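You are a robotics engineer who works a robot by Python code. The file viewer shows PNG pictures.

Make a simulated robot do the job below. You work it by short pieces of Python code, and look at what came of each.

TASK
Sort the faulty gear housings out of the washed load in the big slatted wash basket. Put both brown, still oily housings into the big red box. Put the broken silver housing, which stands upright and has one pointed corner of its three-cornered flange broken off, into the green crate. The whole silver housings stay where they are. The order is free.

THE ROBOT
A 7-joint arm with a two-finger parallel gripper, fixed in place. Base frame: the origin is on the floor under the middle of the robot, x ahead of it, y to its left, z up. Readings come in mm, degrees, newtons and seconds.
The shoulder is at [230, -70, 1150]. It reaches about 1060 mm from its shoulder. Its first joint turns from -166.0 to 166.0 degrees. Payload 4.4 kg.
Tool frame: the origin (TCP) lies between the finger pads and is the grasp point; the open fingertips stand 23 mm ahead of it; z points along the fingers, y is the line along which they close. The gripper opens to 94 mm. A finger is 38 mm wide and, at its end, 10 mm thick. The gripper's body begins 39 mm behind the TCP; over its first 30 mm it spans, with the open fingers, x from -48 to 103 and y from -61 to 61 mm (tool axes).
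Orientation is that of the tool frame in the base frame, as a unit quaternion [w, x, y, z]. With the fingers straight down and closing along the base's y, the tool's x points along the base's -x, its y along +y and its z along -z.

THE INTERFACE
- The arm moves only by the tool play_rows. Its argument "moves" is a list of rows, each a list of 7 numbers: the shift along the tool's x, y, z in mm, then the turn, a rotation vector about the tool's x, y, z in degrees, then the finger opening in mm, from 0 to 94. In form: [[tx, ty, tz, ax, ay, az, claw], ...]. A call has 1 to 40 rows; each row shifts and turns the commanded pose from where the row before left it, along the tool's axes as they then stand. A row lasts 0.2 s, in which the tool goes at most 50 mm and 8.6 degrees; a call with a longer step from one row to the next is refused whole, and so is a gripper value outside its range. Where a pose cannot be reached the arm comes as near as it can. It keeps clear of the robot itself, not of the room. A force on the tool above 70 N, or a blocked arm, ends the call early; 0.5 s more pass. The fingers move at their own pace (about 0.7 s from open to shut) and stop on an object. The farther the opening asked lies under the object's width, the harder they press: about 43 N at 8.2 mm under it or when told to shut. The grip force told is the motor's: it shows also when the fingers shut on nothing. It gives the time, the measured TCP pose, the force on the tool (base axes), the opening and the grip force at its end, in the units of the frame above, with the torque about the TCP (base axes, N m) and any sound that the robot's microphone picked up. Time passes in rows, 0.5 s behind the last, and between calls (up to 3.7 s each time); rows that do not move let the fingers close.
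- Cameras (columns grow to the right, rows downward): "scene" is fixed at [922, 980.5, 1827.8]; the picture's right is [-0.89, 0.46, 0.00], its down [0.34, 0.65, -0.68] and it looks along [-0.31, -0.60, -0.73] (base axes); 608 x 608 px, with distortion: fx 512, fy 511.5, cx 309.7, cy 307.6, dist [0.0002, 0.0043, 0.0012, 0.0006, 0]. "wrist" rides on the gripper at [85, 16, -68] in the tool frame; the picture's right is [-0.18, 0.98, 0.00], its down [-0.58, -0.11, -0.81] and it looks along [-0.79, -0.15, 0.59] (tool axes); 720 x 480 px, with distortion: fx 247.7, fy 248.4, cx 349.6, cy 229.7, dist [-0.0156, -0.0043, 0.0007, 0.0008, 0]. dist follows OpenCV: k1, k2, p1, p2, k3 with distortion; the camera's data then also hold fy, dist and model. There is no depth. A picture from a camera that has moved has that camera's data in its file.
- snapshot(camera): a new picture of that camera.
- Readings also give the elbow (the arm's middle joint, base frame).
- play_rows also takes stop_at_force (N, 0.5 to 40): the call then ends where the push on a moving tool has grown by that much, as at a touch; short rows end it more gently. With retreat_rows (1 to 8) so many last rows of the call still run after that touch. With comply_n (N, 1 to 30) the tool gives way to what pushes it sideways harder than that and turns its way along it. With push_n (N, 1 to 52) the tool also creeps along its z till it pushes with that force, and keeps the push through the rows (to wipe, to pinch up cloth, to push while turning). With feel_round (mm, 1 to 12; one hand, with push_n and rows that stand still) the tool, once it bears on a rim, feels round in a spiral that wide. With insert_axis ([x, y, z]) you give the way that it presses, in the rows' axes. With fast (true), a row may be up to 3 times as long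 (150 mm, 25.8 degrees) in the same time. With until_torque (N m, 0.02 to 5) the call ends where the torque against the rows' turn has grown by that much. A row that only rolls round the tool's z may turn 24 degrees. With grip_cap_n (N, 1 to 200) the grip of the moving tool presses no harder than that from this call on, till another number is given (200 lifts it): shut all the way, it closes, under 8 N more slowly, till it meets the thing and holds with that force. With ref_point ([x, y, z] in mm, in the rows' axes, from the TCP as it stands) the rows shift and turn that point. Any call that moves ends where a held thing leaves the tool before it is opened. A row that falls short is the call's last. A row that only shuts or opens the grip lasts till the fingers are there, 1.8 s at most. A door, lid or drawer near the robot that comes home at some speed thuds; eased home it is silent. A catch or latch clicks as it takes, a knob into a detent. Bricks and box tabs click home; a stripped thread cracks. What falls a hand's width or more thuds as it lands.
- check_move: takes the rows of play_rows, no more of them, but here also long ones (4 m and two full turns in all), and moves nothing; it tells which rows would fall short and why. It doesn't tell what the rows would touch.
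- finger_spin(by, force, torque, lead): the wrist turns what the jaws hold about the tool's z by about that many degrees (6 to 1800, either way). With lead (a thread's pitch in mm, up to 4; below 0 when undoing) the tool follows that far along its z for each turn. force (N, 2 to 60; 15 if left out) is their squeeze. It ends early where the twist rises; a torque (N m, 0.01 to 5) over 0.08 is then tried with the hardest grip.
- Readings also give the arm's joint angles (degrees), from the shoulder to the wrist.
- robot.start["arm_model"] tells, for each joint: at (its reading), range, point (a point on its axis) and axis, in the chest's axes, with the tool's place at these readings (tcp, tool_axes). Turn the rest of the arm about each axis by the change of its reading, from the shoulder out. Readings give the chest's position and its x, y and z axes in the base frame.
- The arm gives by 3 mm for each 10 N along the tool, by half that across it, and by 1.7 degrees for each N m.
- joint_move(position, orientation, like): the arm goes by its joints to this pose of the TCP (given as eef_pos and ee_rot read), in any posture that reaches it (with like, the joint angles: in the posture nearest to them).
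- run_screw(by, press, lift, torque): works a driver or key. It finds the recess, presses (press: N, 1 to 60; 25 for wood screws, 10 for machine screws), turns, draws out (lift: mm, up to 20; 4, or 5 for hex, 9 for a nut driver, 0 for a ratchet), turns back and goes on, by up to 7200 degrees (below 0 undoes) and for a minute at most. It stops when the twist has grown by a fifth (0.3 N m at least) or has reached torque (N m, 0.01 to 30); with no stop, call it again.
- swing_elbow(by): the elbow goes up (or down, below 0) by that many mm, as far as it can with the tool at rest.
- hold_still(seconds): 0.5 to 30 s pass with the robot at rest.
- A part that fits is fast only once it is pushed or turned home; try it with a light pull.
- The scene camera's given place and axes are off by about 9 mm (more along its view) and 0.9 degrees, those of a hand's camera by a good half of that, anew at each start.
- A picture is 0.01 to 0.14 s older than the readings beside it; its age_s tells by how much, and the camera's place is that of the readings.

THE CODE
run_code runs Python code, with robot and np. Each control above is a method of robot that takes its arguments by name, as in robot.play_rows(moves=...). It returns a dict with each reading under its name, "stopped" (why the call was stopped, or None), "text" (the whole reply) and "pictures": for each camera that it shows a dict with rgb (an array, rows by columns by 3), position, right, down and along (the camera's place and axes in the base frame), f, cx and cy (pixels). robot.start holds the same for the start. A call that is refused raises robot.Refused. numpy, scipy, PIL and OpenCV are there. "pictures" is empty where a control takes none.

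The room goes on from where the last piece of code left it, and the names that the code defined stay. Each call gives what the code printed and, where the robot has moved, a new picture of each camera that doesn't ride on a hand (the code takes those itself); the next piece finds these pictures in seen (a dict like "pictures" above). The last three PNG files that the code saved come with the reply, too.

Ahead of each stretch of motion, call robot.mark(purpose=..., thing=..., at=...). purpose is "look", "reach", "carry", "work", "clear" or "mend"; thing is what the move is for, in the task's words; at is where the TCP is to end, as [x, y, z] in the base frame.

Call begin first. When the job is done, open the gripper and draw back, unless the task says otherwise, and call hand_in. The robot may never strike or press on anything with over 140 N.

Request:
begin()

```text
The code runs in /workdir/runs/start0.
time: 0.0
eef_pos: [459.6, 374.6, 1295.4]
ee_rot: [-0.001, 0.0, 1.0, 0.0]
ft_force: [0.5, 0.6, 0.3]
torque: [0.02, -0.02, 0.0]
width: 93.9
grasp_force: 0.0
joint angles: [-62.1, 7.8, 0.7, 106.5, -0.1, 65.7, 62.8]
elbow: [276.7, 23.7, 1605.9]
chest position: [231.1, 0.3, 1149.2]
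chest axes: [[1.0, 0.0004, -0.001], [-0.0004, 1.0, -0.0003], [0.001, 0.0003, 1.0]]
at 0 s; pictures: scene
```

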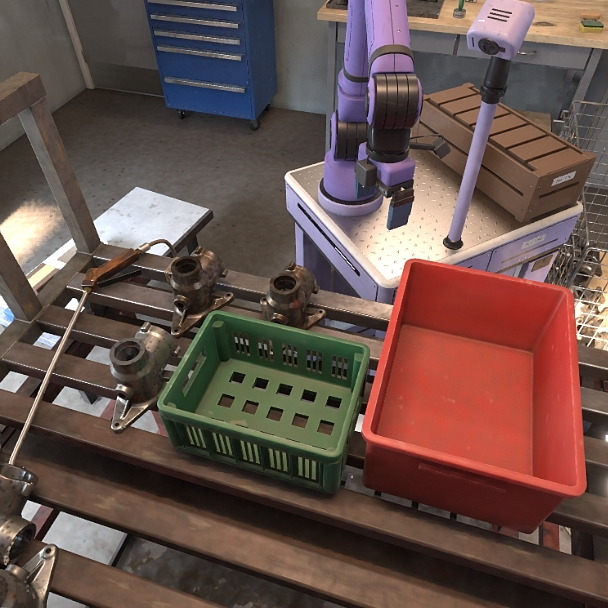

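```python
from PIL import Image
import cv2
print(robot.start.keys())
print(robot.start['arm_model'])
s=robot.snapshot(camera='scene'); w=robot.snapshot(camera='wrist')
print(w['text'])
S=s['pictures']['scene']; W=w['pictures']['wrist']
print({k:v for k,v in S.items() if k!='rgb'}); print({k:v for k,v in W.items() if k!='rgb'})
Image.fromarray(S['rgb']).resize((1216,1216),Image.LANCZOS).save('s.png')
Image.fromarray(S['rgb'][220:450,80:350]).resize((1350,1150),Image.LANCZOS).save('s2.png')
Image.fromarray(W['rgb']).resize((1440,960),Image.LANCZOS).save('w.png')
```

```text
dict_keys(['stopped', 'text', 'time', 'eef_pos', 'ee_rot', 'ft_force', 'torque', 'width', 'grasp_force', 'joint angles', 'elbow', 'chest position', 'chest axes', 'pictures', 'arm_model'])
{'at': [-62.07, 7.81, 0.74, 106.52, -0.11, 65.67, 62.82], 'range': [[-164.0, 164.0], [-84.0, 118.0], [-147.0, 147.0], [2.0, 147.0], [-164.0, 164.0], [-115.0, 115.0], [-172.0, 172.0]], 'point': [[-1.0, -70.3, -159.5], [-1.1, -70.4, 0.5], [7.6, -53.6, 139.1], [47.0, 22.4, 457.0], [110.0, 145.0, 440.7], [227.1, 373.0, 325.0], [227.2, 373.1, 255.0]], 'axis': [[0.001, 0.0003, -1.0], [-0.8835, 0.4684, -0.0007], [0.0627, 0.1197, 0.9908], [-0.8894, 0.4571, 0.001], [0.4163, 0.8109, -0.4112], [-0.8898, 0.4564, -0.0008], [0.001, 0.0003, -1.0]], 'slides': [False, False, False, False, False, False, False], 'tcp': [227.3, 373.1, 148.0], 'tool_axes': [[-1.0, -0.0005, -0.001], [-0.0005, 1.0, 0.0003], [0.001, 0.0003, -1.0]]}
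taken
{'position': array([ 922. ,  980.5, 1827.8]), 'right': array([-0.89 ,  0.456,  0.   ]), 'down': array([ 0.335 ,  0.6538, -0.6785]), 'along': array([-0.3094, -0.6039, -0.7346]), 'f': 512.0, 'cx': 309.7, 'cy': 307.6, 'fy': 511.5, 'dist': array([0.0002, 0.0043, 0.0012, 0.0006, 0.    ]), 'model': 'radial', 'age_s': 0.024}
{'position': array([ 374.8,  390.6, 1365.8]), 'right': array([ 0.1836,  0.983 , -0.0018]), 'down': array([ 0.5833, -0.1075,  0.8052]), 'along': array([ 0.7913, -0.1488, -0.593 ]), 'f': 247.7, 'cx': 349.6, 'cy': 229.7, 'fy': 248.4, 'dist': array([-0.0156, -0.0043,  0.0007,  0.0008,  0.    ]), 'model': 'radial', 'age_s': 0.027}
at 0 s; pictures: s.png, s2.png, w.png
```

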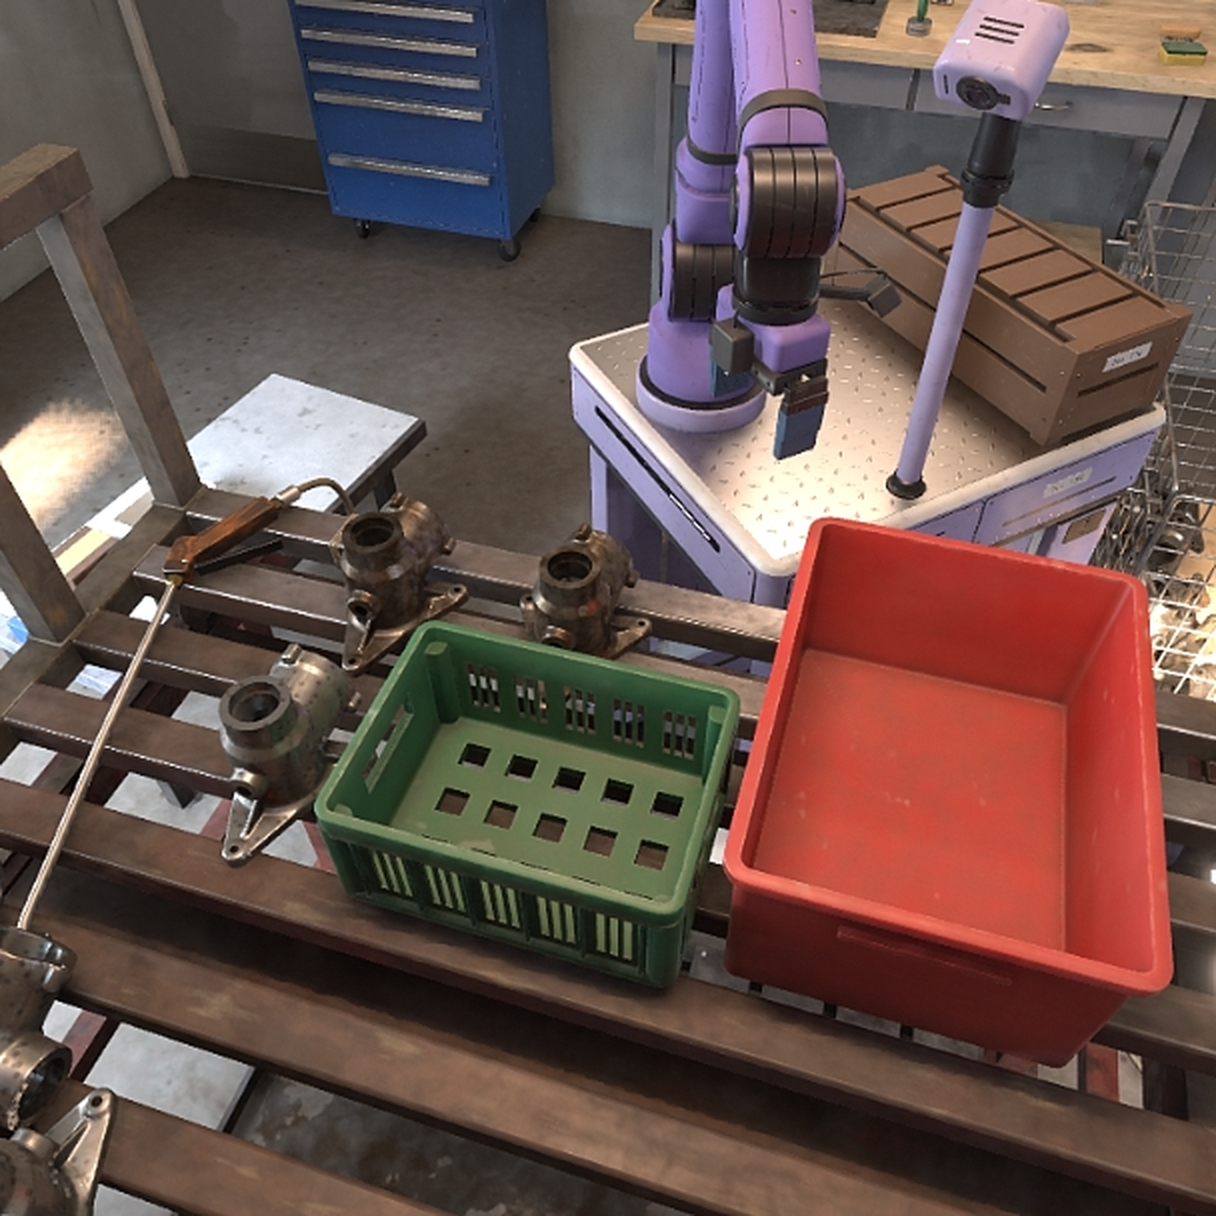

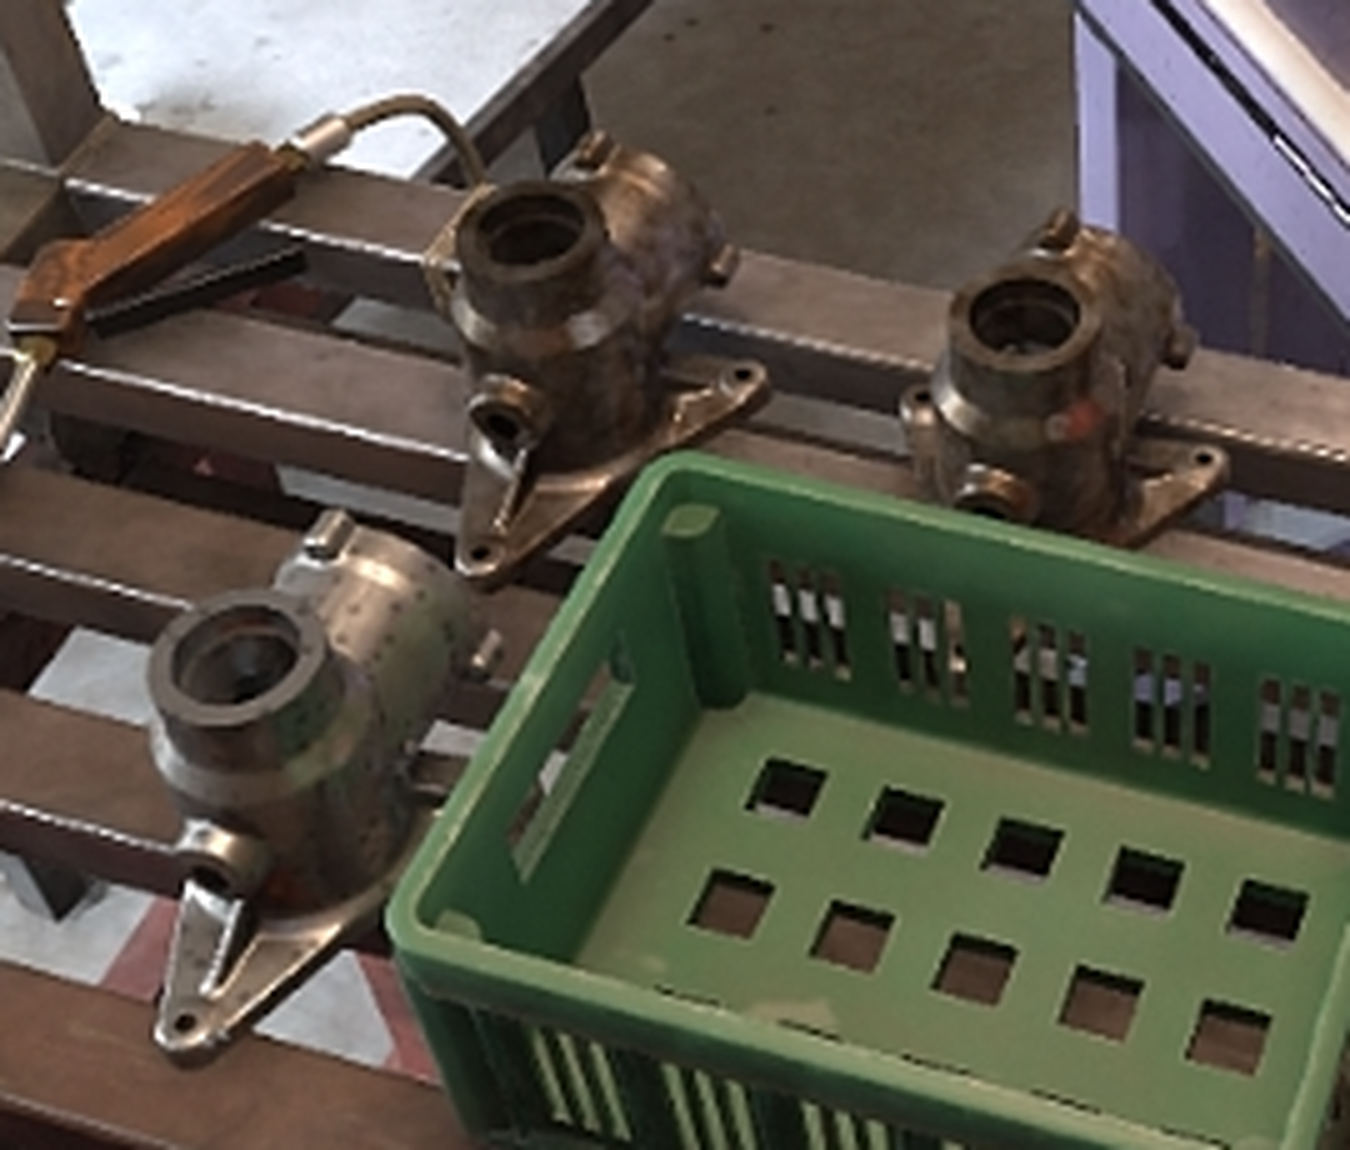

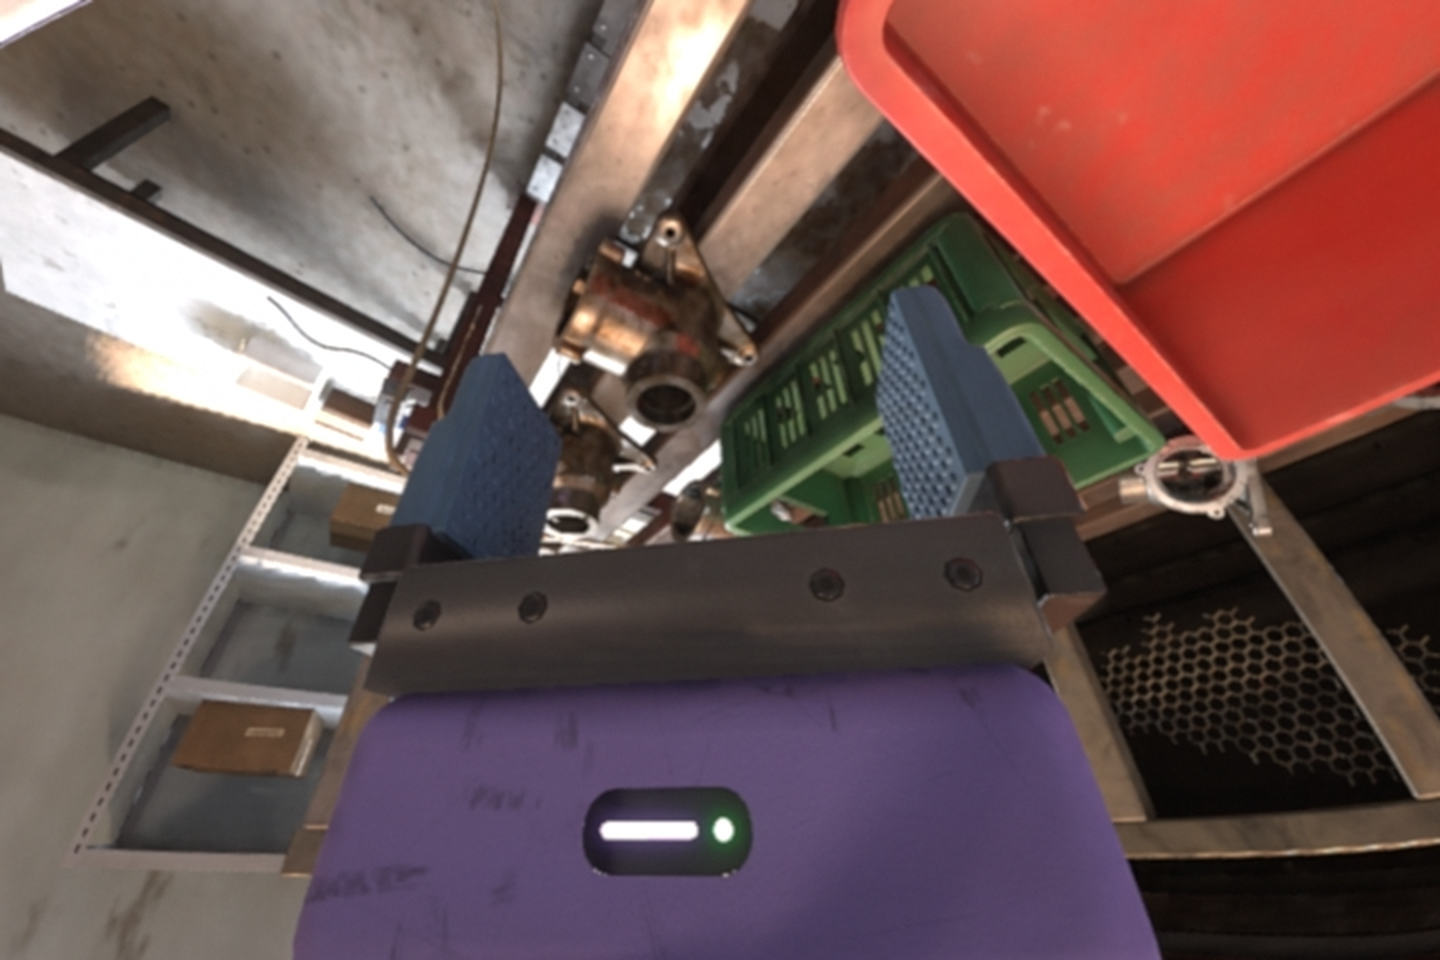

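```python
from scipy.spatial.transform import Rotation as Rot
np.set_printoptions(precision=1,suppress=True)
def KD(P): return np.array([[P['f'],0,P['cx']],[0,P.get('fy',P['f']),P['cy']],[0,0,1]]),np.array(P['dist'])
def RC(P): return np.array([P['right'],P['down'],P['along']])
def ray(P,uv):
    K,D=KD(P); n=cv2.undistortPoints(np.array([[uv]],float),K,D)[0,0]
    d=RC(P).T@np.array([n[0],n[1],1]); return np.array(P['position'],float),d/np.linalg.norm(d)
def proj(P,X):
    K,D=KD(P); X=np.atleast_2d(np.array(X,float)); c=(X-P['position'])@RC(P).T
    return cv2.projectPoints(c,np.zeros(3),np.zeros(3),K,D)[0][:,0]
def atz(P,uv,z):
    o,d=ray(P,uv); return o+d*(z-o[2])/d[2]
def tri(obs):
    A=np.zeros((3,3));b=np.zeros(3)
    for P,uv in obs:
        o,d=ray(P,uv);M=np.eye(3)-np.outer(d,d);A+=M;b+=M@o
    X=np.linalg.solve(A,b)
    return X,[round(float(np.linalg.norm(np.cross(X-ray(P,uv)[0],ray(P,uv)[1]))),1) for P,uv in obs]
def crop(P,x0,y0,x1,y1,k,name,gamma=1.0,grid=10):
    im=P['rgb'][y0:y1,x0:x1].astype(float)/255
    im=(im**gamma*255).astype(np.uint8)
    im=cv2.resize(im,None,fx=k,fy=k,interpolation=cv2.INTER_CUBIC)
    im=np.ascontiguousarray(im)
    for x in range((x0//grid+1)*grid,x1,grid):
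        X=int((x-x0+.5)*k); cv2.line(im,(X,0),(X,10),(255,255,0),1); cv2.putText(im,str(x),(X-12,22),0,0.4,(255,255,0),1)
    for y in range((y0//grid+1)*grid,y1,grid):
        Y=int((y-y0+.5)*k); cv2.line(im,(0,Y),(10,Y),(255,255,0),1); cv2.putText(im,str(y),(12,Y+4),0,0.4,(255,255,0),1)
    Image.fromarray(im).save(name); return im
S0,W0=S,W
def s2(x,y): return (80+(x+.5)/5-.5,220+(y+.5)/5-.5)
def h(x,y): return ((x+.5)/2-.5,(y+.5)/2-.5)
print('A top',tri([(S,s2(1025,318)),(W,h(665,402))]))
print('A hole R',tri([(S,s2(1205,460)),(W,h(671,232))]))
print('B top',tri([(S,s2(531,231)),(W,h(571,521))]))
print('B hole R',tri([(S,s2(741,375)),(W,h(572,399))]))
print('B hole F',tri([(S,s2(481,553)),(W,h(648,463))]))
print('green corner',tri([(S,h(428,622)),(W,h(730,528))]))
print('green corner2',tri([(S,h(735,692)),(W,h(1025,315))]))
print('red corner',tri([(S,h(817,522)),(W,h(855,45))]))
print('red corner2',tri([(S,h(730,872)),(W,h(1238,452))]))
crop(W,250,90,410,280,6,'w.png',0.8)
crop(S,0,440,120,608,6,'s.png',0.7)
crop(S,90,300,200,440,8,'s2.png',0.7)
```

```text
A top (array([ 635.7,  314.4, 1114.7]), [1.2, 1.2])
A hole R (array([ 562.9,  332.5, 1012.7]), [0.9, 0.9])
B top (array([ 794.4,  174.6, 1113.1]), [1.5, 1.5])
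B hole R (array([ 721.7,  189.4, 1009.2]), [0.3, 0.3])
B hole F (array([ 855.1,  233.6, 1003.2]), [1.5, 1.5])
green corner (array([ 790.8,  341.6, 1138.5]), [0.4, 0.4])
green corner2 (array([ 581.8,  537.5, 1135.2]), [1.8, 1.8])
red corner (array([ 427.8,  426.5, 1179.5]), [1.9, 1.9])
red corner2 (array([ 689.6,  695.1, 1170.6]), [1.5, 1.5])
at 0 s; pictures: w.png, s.png, s2.png
```

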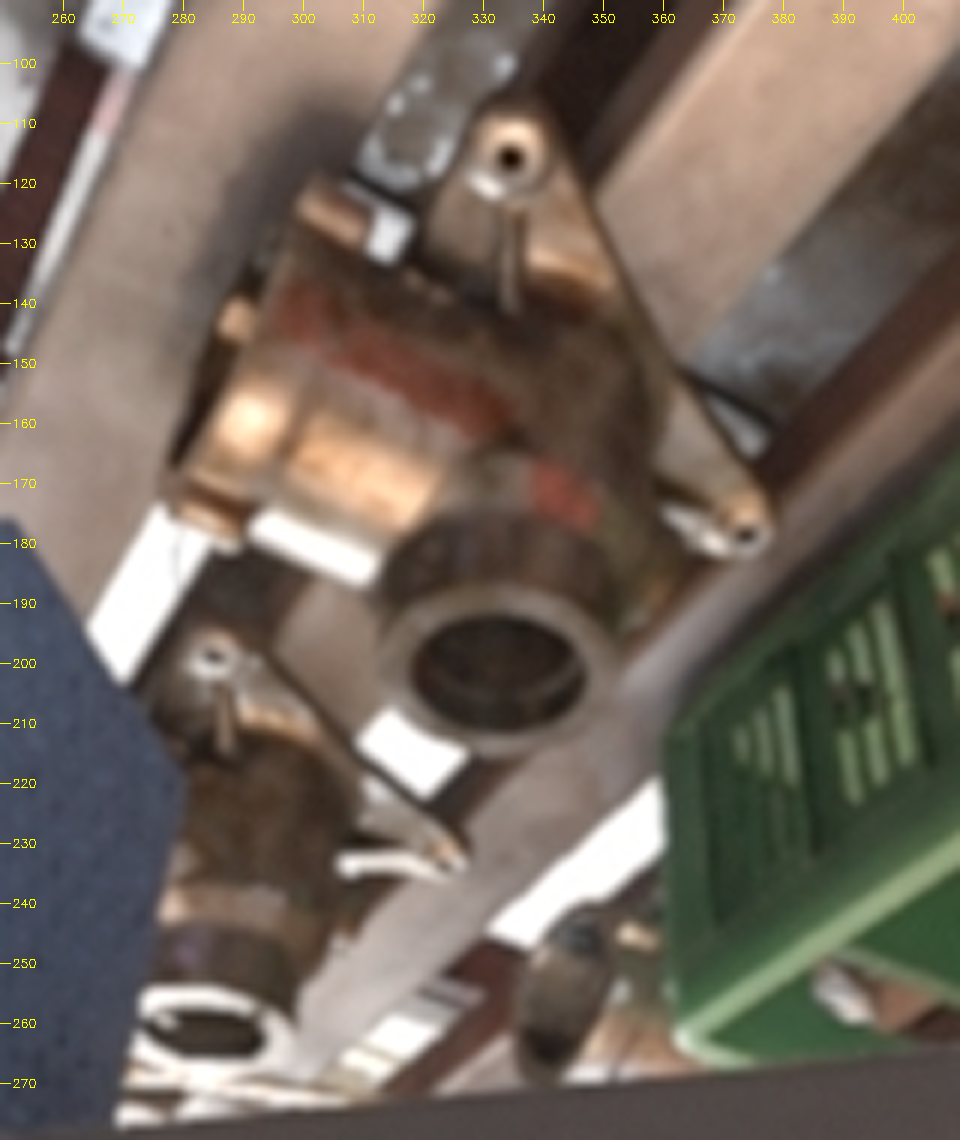

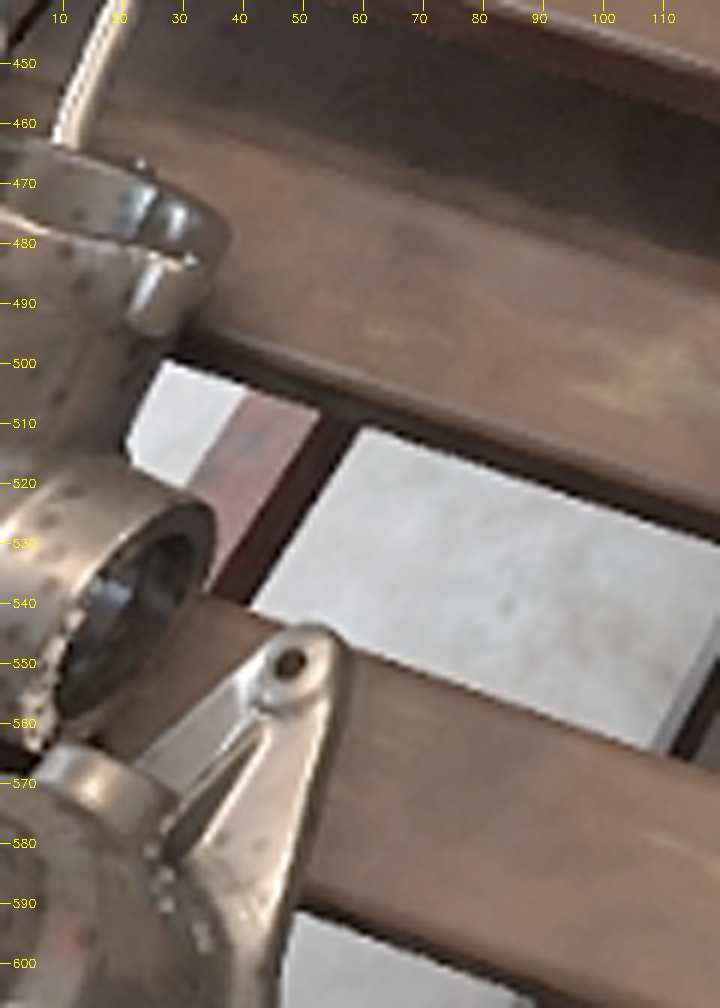

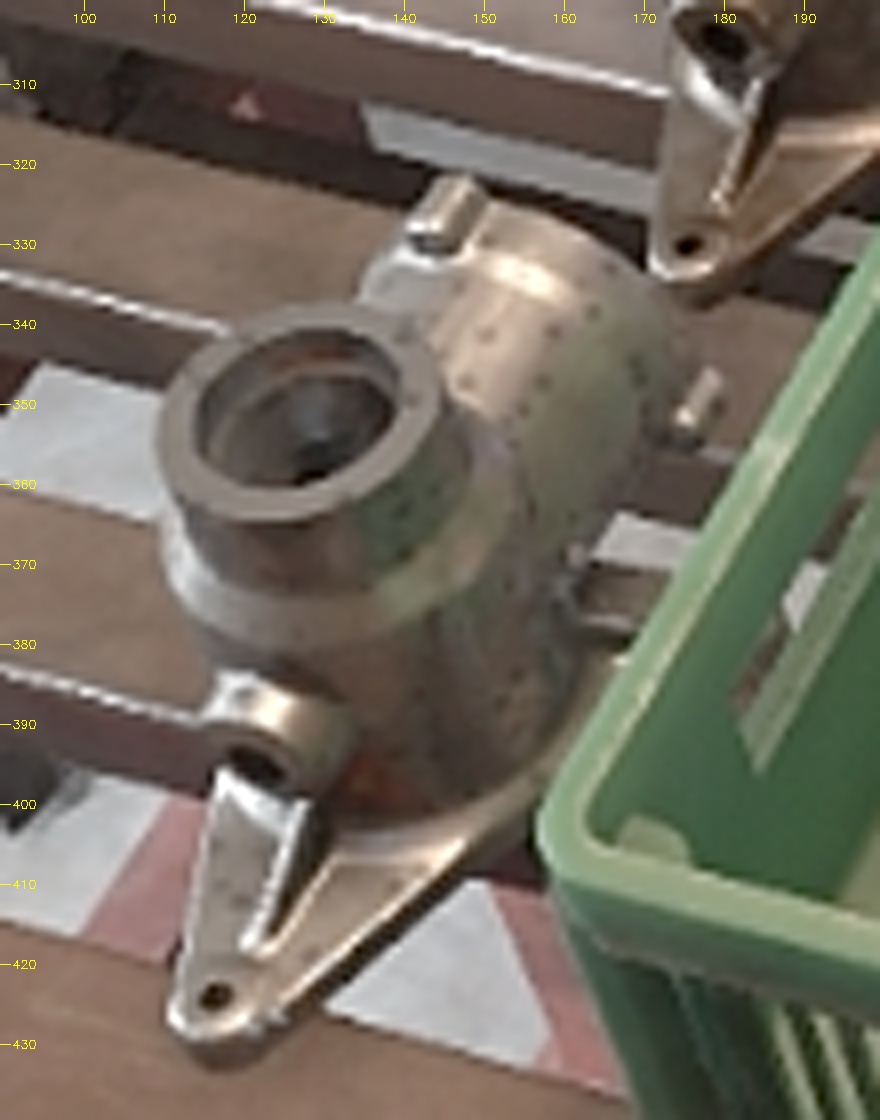

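```python
def ortho(P,z,x0,x1,y0,y1,k,name=None,gamma=0.8,grid=50):
    # picture: x up, y left
    xs=np.arange(x1,x0,-1/k); ys=np.arange(y1,y0,-1/k)
    X,Y=np.meshgrid(xs,ys,indexing='ij')
    pts=np.stack([X.ravel(),Y.ravel(),np.full(X.size,z)],1)
    c=(pts-P['position'])@RC(P).T
    n=c[:,:2]/c[:,2:]; r2=(n**2).sum(1); D=P['dist']
    f=1+D[0]*r2+D[1]*r2**2
    u=n[:,0]*f+2*D[2]*n[:,0]*n[:,1]+D[3]*(r2+2*n[:,0]**2); v=n[:,1]*f+D[2]*(r2+2*n[:,1]**2)+2*D[3]*n[:,0]*n[:,1]
    u=u*P['f']+P['cx']; v=v*P['fy']+P['cy']; bad=(c[:,2]<=0)|(r2>5); u[bad]=-10
    im=cv2.remap(P['rgb'],u.reshape(X.shape).astype(np.float32),v.reshape(X.shape).astype(np.float32),cv2.INTER_CUBIC)
    im=np.ascontiguousarray(((im/255.)**gamma*255).astype(np.uint8))
    for x in range(int(x0//grid+1)*grid,int(x1),grid):
        r=int((x1-x)*k); cv2.putText(im,str(x),(2,r+4),0,0.4,(255,255,0),1)
        for y in range(int(y0//grid+1)*grid,int(y1),grid):
            cc=int((y1-y)*k); cv2.drawMarker(im,(cc,r),(0,255,255),0,6,1)
    for y in range(int(y0//grid+1)*grid,int(y1),grid):
        cv2.putText(im,str(y),(int((y1-y)*k)-12,12),0,0.4,(255,255,0),1)
    if name: Image.fromarray(im).save(name)
    return im
ortho(S,1114,520,1050,60,480,2.4,'s.png')
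ortho(S,1175,100,1100,200,1050,1.1,'s2.png')
ortho(S,1003,100,1400,-200,1100,0.9,'w.png',grid=100)
for n,uv in dict(r1=(817,520),r2=(1142,577),r3=(1170,992),r4=(727,875)).items(): print(n,atz(S,h(*uv),1175))
for n,uv in dict(r1=(808,648),r2=(1064,704),r3=(1063,945),r4=(754,860)).items(): print('floor',n,atz(S,h(*uv),1005))
for n,uv in dict(g1=(425,620),g2=(740,692),g3=(683,925),g4=(313,808)).items(): print(n,atz(S,h(*uv),1137))
print('red floor corner',tri([(S,h(754,860)),(W,h(1125,283))]), atz(W,h(1125,283),1005))
print('C top',atz(S,(126.7,351),1114))
print('pole', atz(S,h(905,487),990),atz(S,h(905,487),1000))
```

```text
r1 [ 423.9  418.9 1175. ]
r2 [ 207.8  615.2 1175. ]
r3 [ 481.6  900.8 1175. ]
r4 [ 693.3  699.1 1175. ]
floor r1 [ 418.9  436.8 1005. ]
floor r2 [ 230.8  617.2 1005. ]
floor r3 [ 415.6  810.2 1005. ]
floor r4 [ 604.5  624.1 1005. ]
g1 [ 792.2  336.  1137. ]
g2 [ 580.   539.1 1137. ]
g3 [ 728.6  702.2 1137. ]
g4 [ 938.2  485.4 1137. ]
red floor corner (array([ 627.4,  647.8, 1061.9]), [1.4, 1.4]) [ 675.9  694.8 1005. ]
C top [ 955.5  339.2 1114. ]
pole [148.6 258.7 990. ] [ 157.8  267.3 1000. ]
at 0 s; pictures: s.png, s2.png, w.png
```

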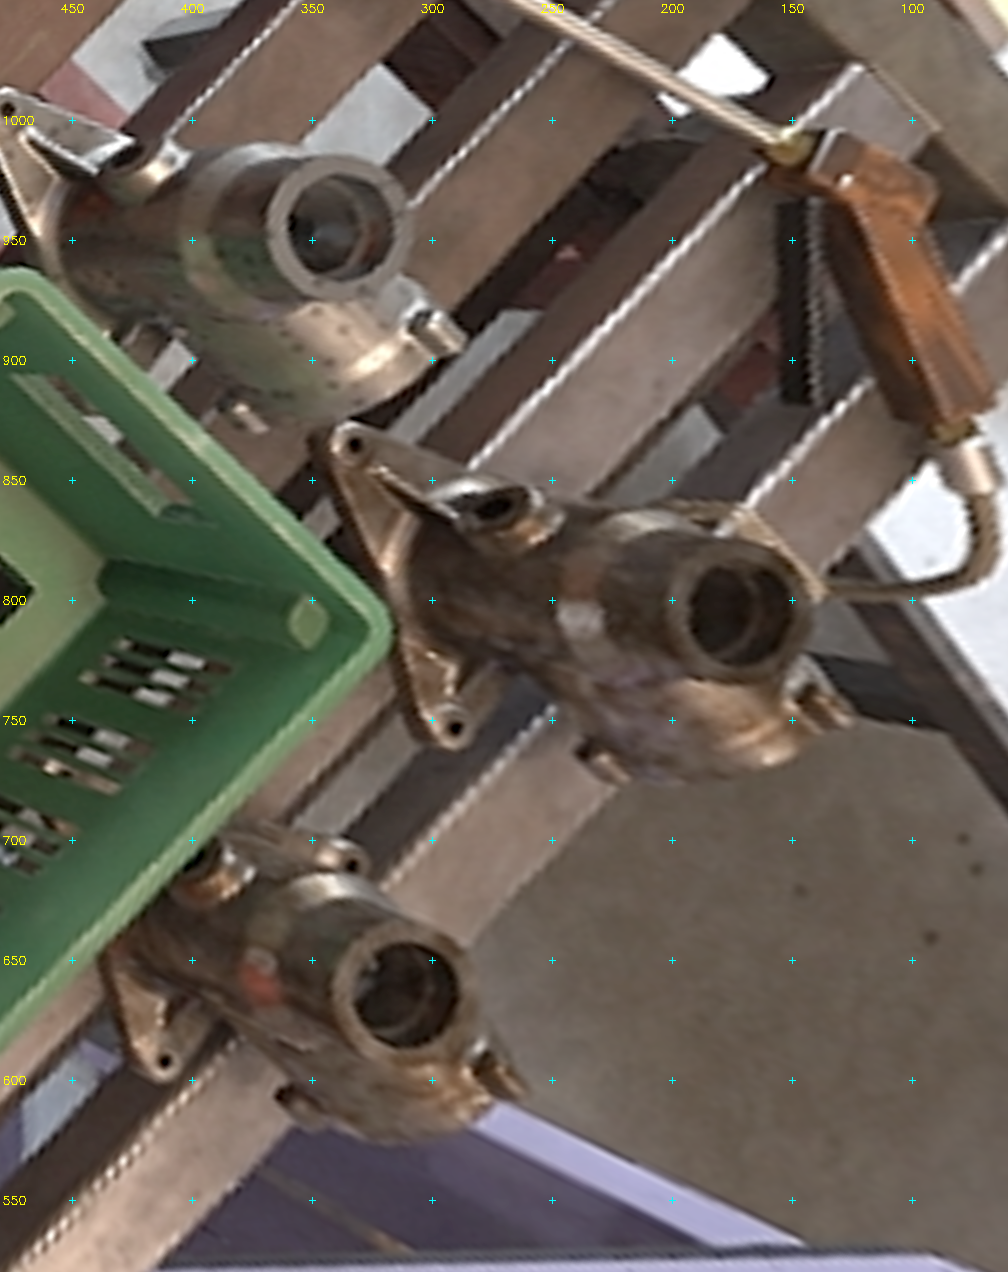

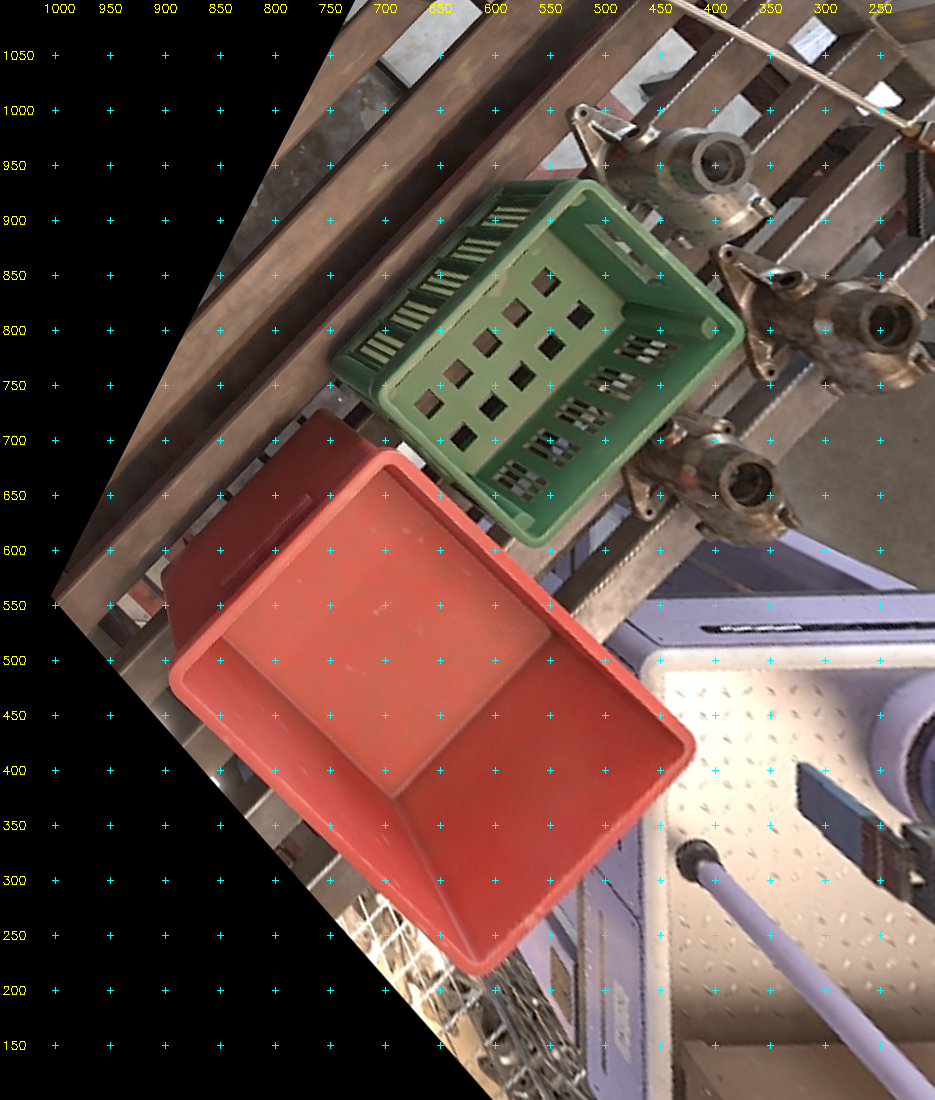

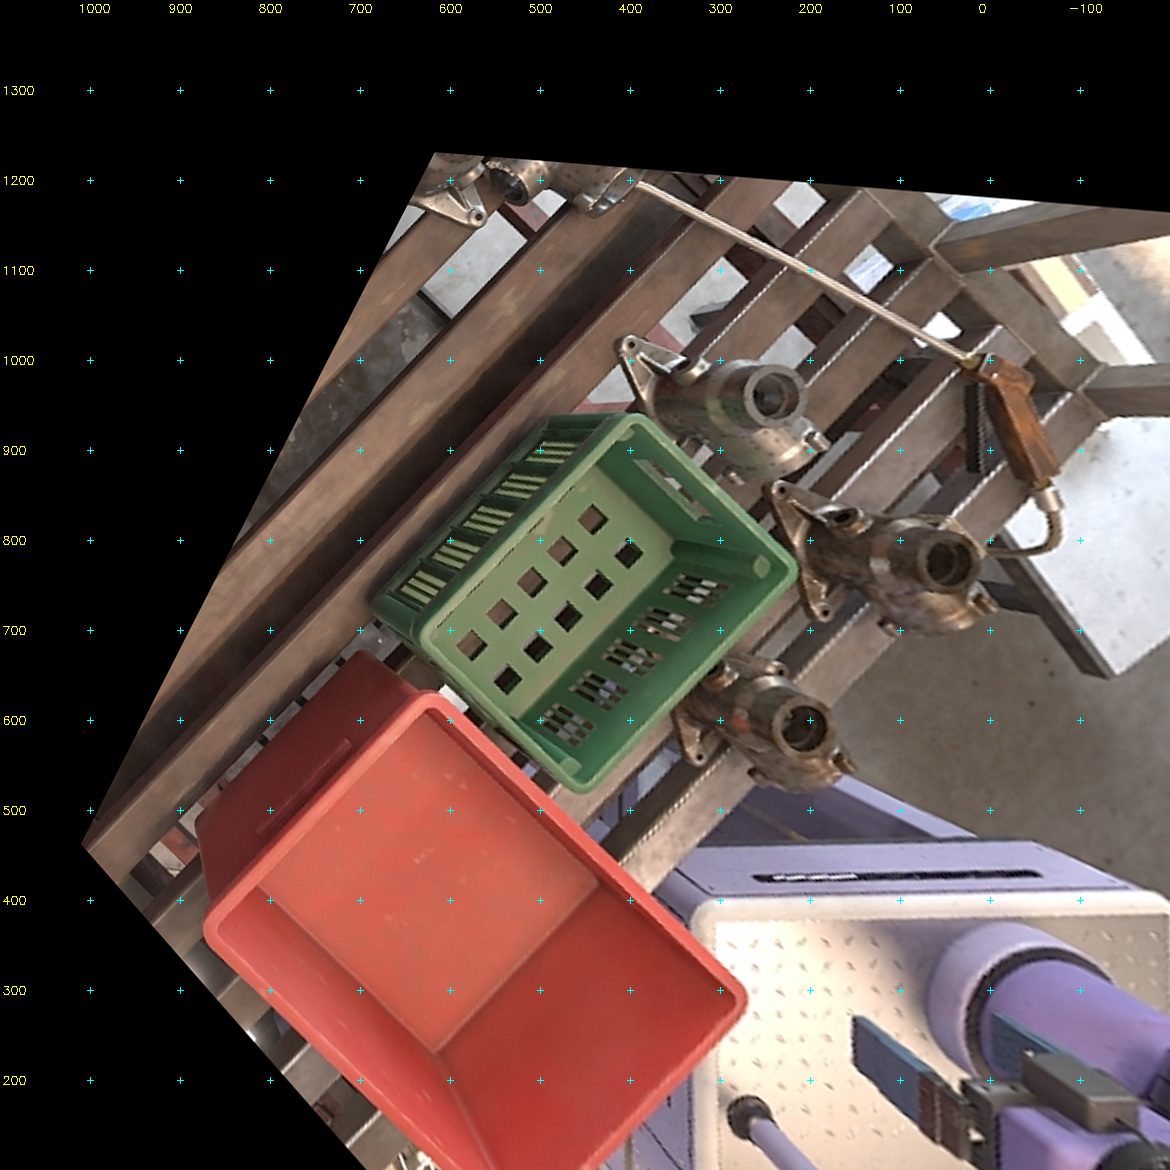

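```python
from scipy.interpolate import CubicSpline, BSpline
R0=np.array([[-1,0,0],[0,1,0],[0,0,-1.]])
def Ry(yaw): return Rot.from_euler('z',yaw,degrees=True)*Rot.from_matrix(R0)
def q2R(q): return Rot.from_quat([q[1],q[2],q[3],q[0]])
last=robot.start
def pose(): return np.array(last['eef_pos'],float),q2R(last['ee_rot'])
def rounded(pts,r):
    pts=[np.array(p,float) for p in pts]; out=[pts[0]]
    for i in range(1,len(pts)-1):
        a,b,c=pts[i-1],pts[i],pts[i+1]; ri=r[i-1] if hasattr(r,'__len__') else r
        la,lc=np.linalg.norm(a-b),np.linalg.norm(c-b)
        p=b+(a-b)/la*min(ri,la*(.5 if i>1 else .95)); q=b+(c-b)/lc*min(ri,lc*(.5 if i<len(pts)-2 else .95))
        for t in np.linspace(0,1,20): out.append((1-t)**2*p+2*t*(1-t)*b+t*t*q)
    out.append(pts[-1]); return np.array(out)
def plan(wps,Rend,claw,step=35,r=40,rot=(0,1),start=None,claw0=None):
    p0,Rs=start or pose()
    P=rounded([p0]+list(wps),r); s=np.r_[0,np.cumsum(np.linalg.norm(np.diff(P,axis=0),axis=1))]
    rv=(Rs.inv()*Rend).as_rotvec()
    for n in range(2,41):
        t=np.linspace(0,1,400); v=np.minimum(1,np.minimum(t,1-t)/0.25+0.12); c=np.cumsum(v); c=(c-c[0])/(c[-1]-c[0])
        f=np.interp(np.linspace(0,1,n+1),t,c)
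        ps=np.stack([np.interp(f*s[-1],s,P[:,k]) for k in range(3)],1)
        g=np.clip((f-rot[0])/(rot[1]-rot[0]),0,1)
        Rk=[Rs*Rot.from_rotvec(rv*x) for x in g]
        rows=[list(Rk[i].inv().apply(ps[i+1]-ps[i]))+list(np.degrees((Rk[i].inv()*Rk[i+1]).as_rotvec()))+[claw] for i in range(n)]
        a=np.array(rows)
        if np.linalg.norm(a[:,:3],axis=1).max()<=step and np.linalg.norm(a[:,3:6],axis=1).max()<=7.5: break
    return [[float(x) for x in r_] for r_ in rows],ps,Rk
def play(rows,**kw):
    global last
    last=robot.play_rows(moves=rows,**kw); print(last['text']); return last
def wr(name='w.png',g=0.8):
    P=robot.snapshot(camera='wrist')['pictures']['wrist']; crop(P,0,0,720,480,2,name,g,50); return P
def sc(): return robot.snapshot(camera='scene')['pictures']['scene']
rows,ps,_=plan([[636,314,1235],[636,314,1168]],Ry(46),94,r=70)
print(ps); print(robot.check_move(moves=rows)['text'])
robot.mark(purpose='reach',thing='near brown oily housing',at=[636,314,1168])
play(rows)
W1=wr()
```

```text
[[ 459.6  374.6 1295.4]
 [ 470.2  371.  1291.8]
 [ 494.4  362.7 1283.5]
 [ 524.9  352.2 1273. ]
 [ 555.5  341.7 1262.6]
 [ 585.8  331.2 1251.5]
 [ 612.7  322.  1233.2]
 [ 630.5  315.9 1205.3]
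 [ 635.7  314.1 1179.4]
 [ 636.   314.  1168. ]]
every row is in reach
time: 2.9
eef_pos: [633.8, 314.3, 1170.4]
ee_rot: [0.0, -0.391, 0.92, 0.0]
ft_force: [-0.1, -0.3, 0.2]
torque: [-0.01, -0.02, -0.03]
width: 93.9
grasp_force: 0.1
joint angles: [-42.5, 20.9, 1.4, 107.3, -0.7, 51.8, -1.7]
elbow: [383.6, 71.5, 1574.8]
joints allow a turn about the tool's z of: [200.0, -220.0]
chest position: [231.3, 0.1, 1149.1]
chest axes: [[1.0, 0.0, -0.0011], [0.0, 1.0, -0.0003], [0.0011, 0.0003, 1.0]]
at 3 s; pictures: scene, w.png
```

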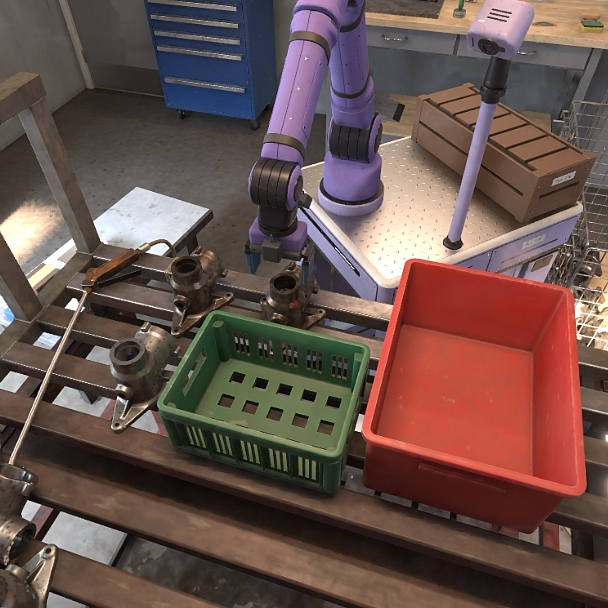

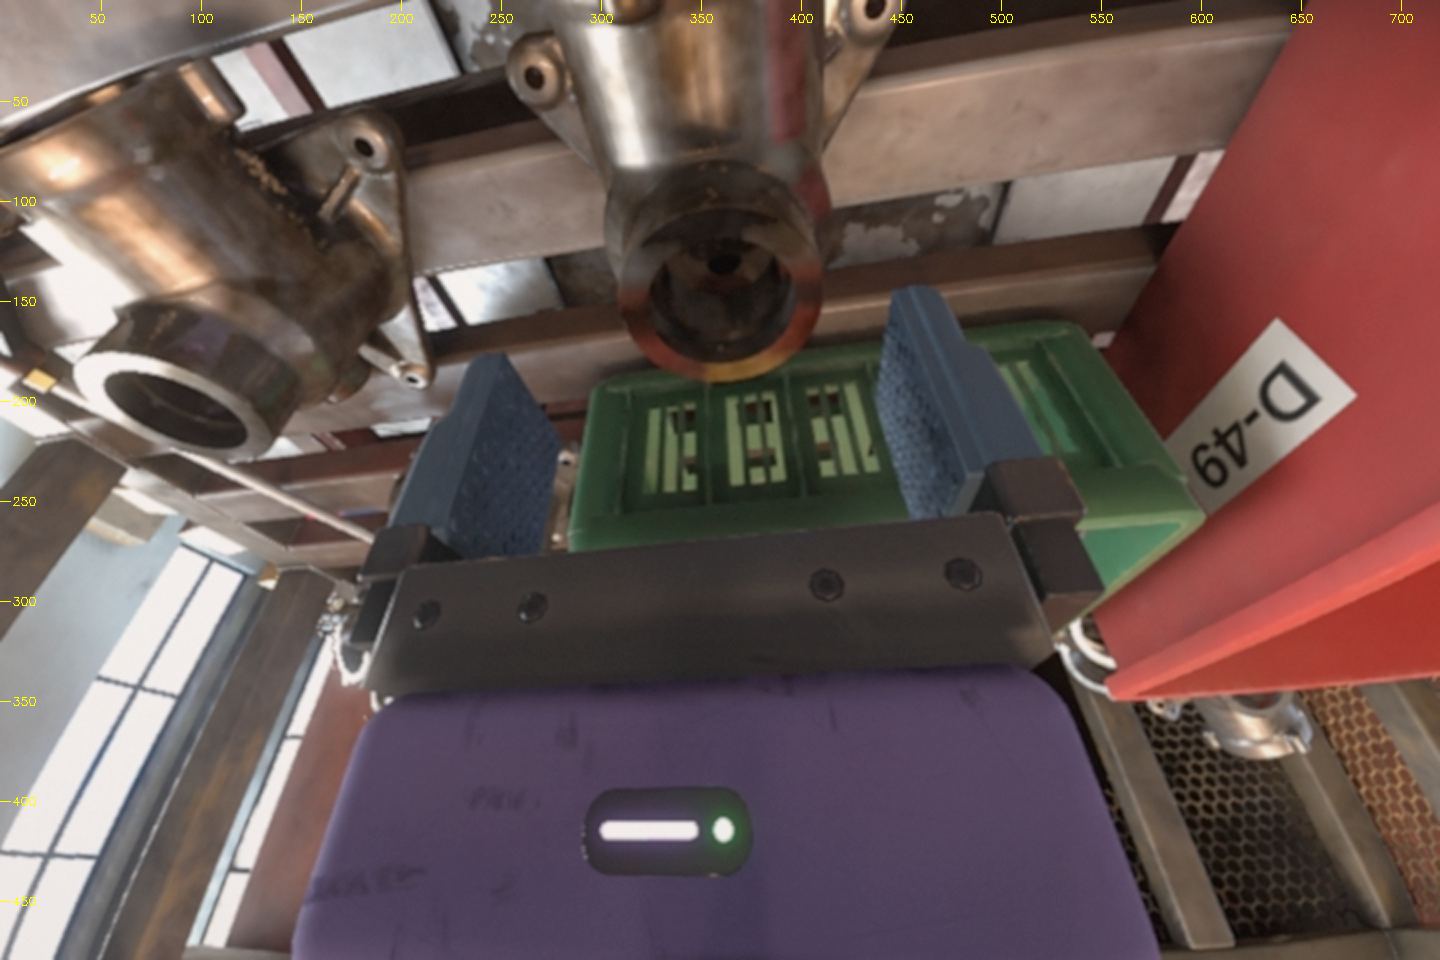

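```python
r=robot.snapshot(camera='wrist'); print(r.keys()); print(W1['position'],r['pictures']['wrist']['position'])
p,R=pose(); print(R.inv().apply(W1['position']-p))
print('A top',tri([(W0,(332.5,201.8)),(W1,h(721,303))]), tri([(S0,s2(1025,318)),(W1,h(721,303))]))
print('A R',tri([(W0,(334.5,115.6)),(W1,h(875,8))]),tri([(S0,s2(1205,460)),(W1,h(875,8))]))
print('A L',tri([(S0,s2(922,398)),(W1,h(535,76))]))
print('B R',tri([(W0,(285.2,199)),(W1,h(365,146))]),tri([(S0,s2(741,375)),(W1,h(365,146))]))
print('B F',tri([(W0,(323.5,232)),(W1,h(411,377))]),tri([(S0,s2(481,553)),(W1,h(411,377))]))
print('B top',tri([(W0,(284,261)),(W1,h(178,409))]),tri([(S0,s2(531,231)),(W1,h(178,409))]))
a=ortho(W1,1112,540,720,220,400,4,None,grid=20); b=ortho(W0,1112,540,720,220,400,4,None,grid=20)
Image.fromarray(np.hstack([a,b])).save('s.png')
im=crop(W1,180,0,560,300,4,'w.png',0.7,20)
pts=[R.apply([x,y,z])+p for x in(-19,19) for y in(-47,47) for z in (23,0,-23)]
for u,v in proj(W1,pts): cv2.circle(im,(int((u-180+.5)*4),int((v+.5)*4)),3,(255,0,0),-1)
Image.fromarray(im).save('w.png')
S1=sc()
im=crop(S1,220,200,350,340,8,'s2.png',0.7,10)
for u,v in proj(S1,pts): cv2.circle(im,(int((u-220+.5)*8),int((v-200+.5)*8)),3,(255,0,0),-1)
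Image.fromarray(im).save('s2.png')
```

```text
dict_keys(['stopped', 'text', 'taken', 'pictures'])
[ 562.8  264.8 1238.2] [ 562.8  264.8 1238.2]
[ 84.9  16.8 -67.8]
A top (array([ 627.9,  318. , 1123.3]), [0.1, 0.1]) (array([ 634.5,  318.8, 1118. ]), [3.8, 3.8])
A R (array([ 561.2,  335. , 1018. ]), [2.8, 2.8]) (array([ 564.4,  336.5, 1018.5]), [1.4, 1.4])
A L (array([ 654.1,  247.3, 1013.6]), [4.8, 4.8])
B R (array([ 696.7,  205.5, 1036.1]), [2.4, 2.4]) (array([ 720.2,  195.7, 1010.2]), [4.7, 4.7])
B F (array([ 824.8,  244.4, 1028.8]), [1.5, 1.5]) (array([ 854.9,  240.5, 1009.4]), [2.7, 2.7])
B top (array([ 753.6,  194.4, 1135.8]), [1.9, 1.9]) (array([ 794.4,  177.9, 1113.9]), [3.1, 3.1])
at 3 s; pictures: s.png, w.png, s2.png
```

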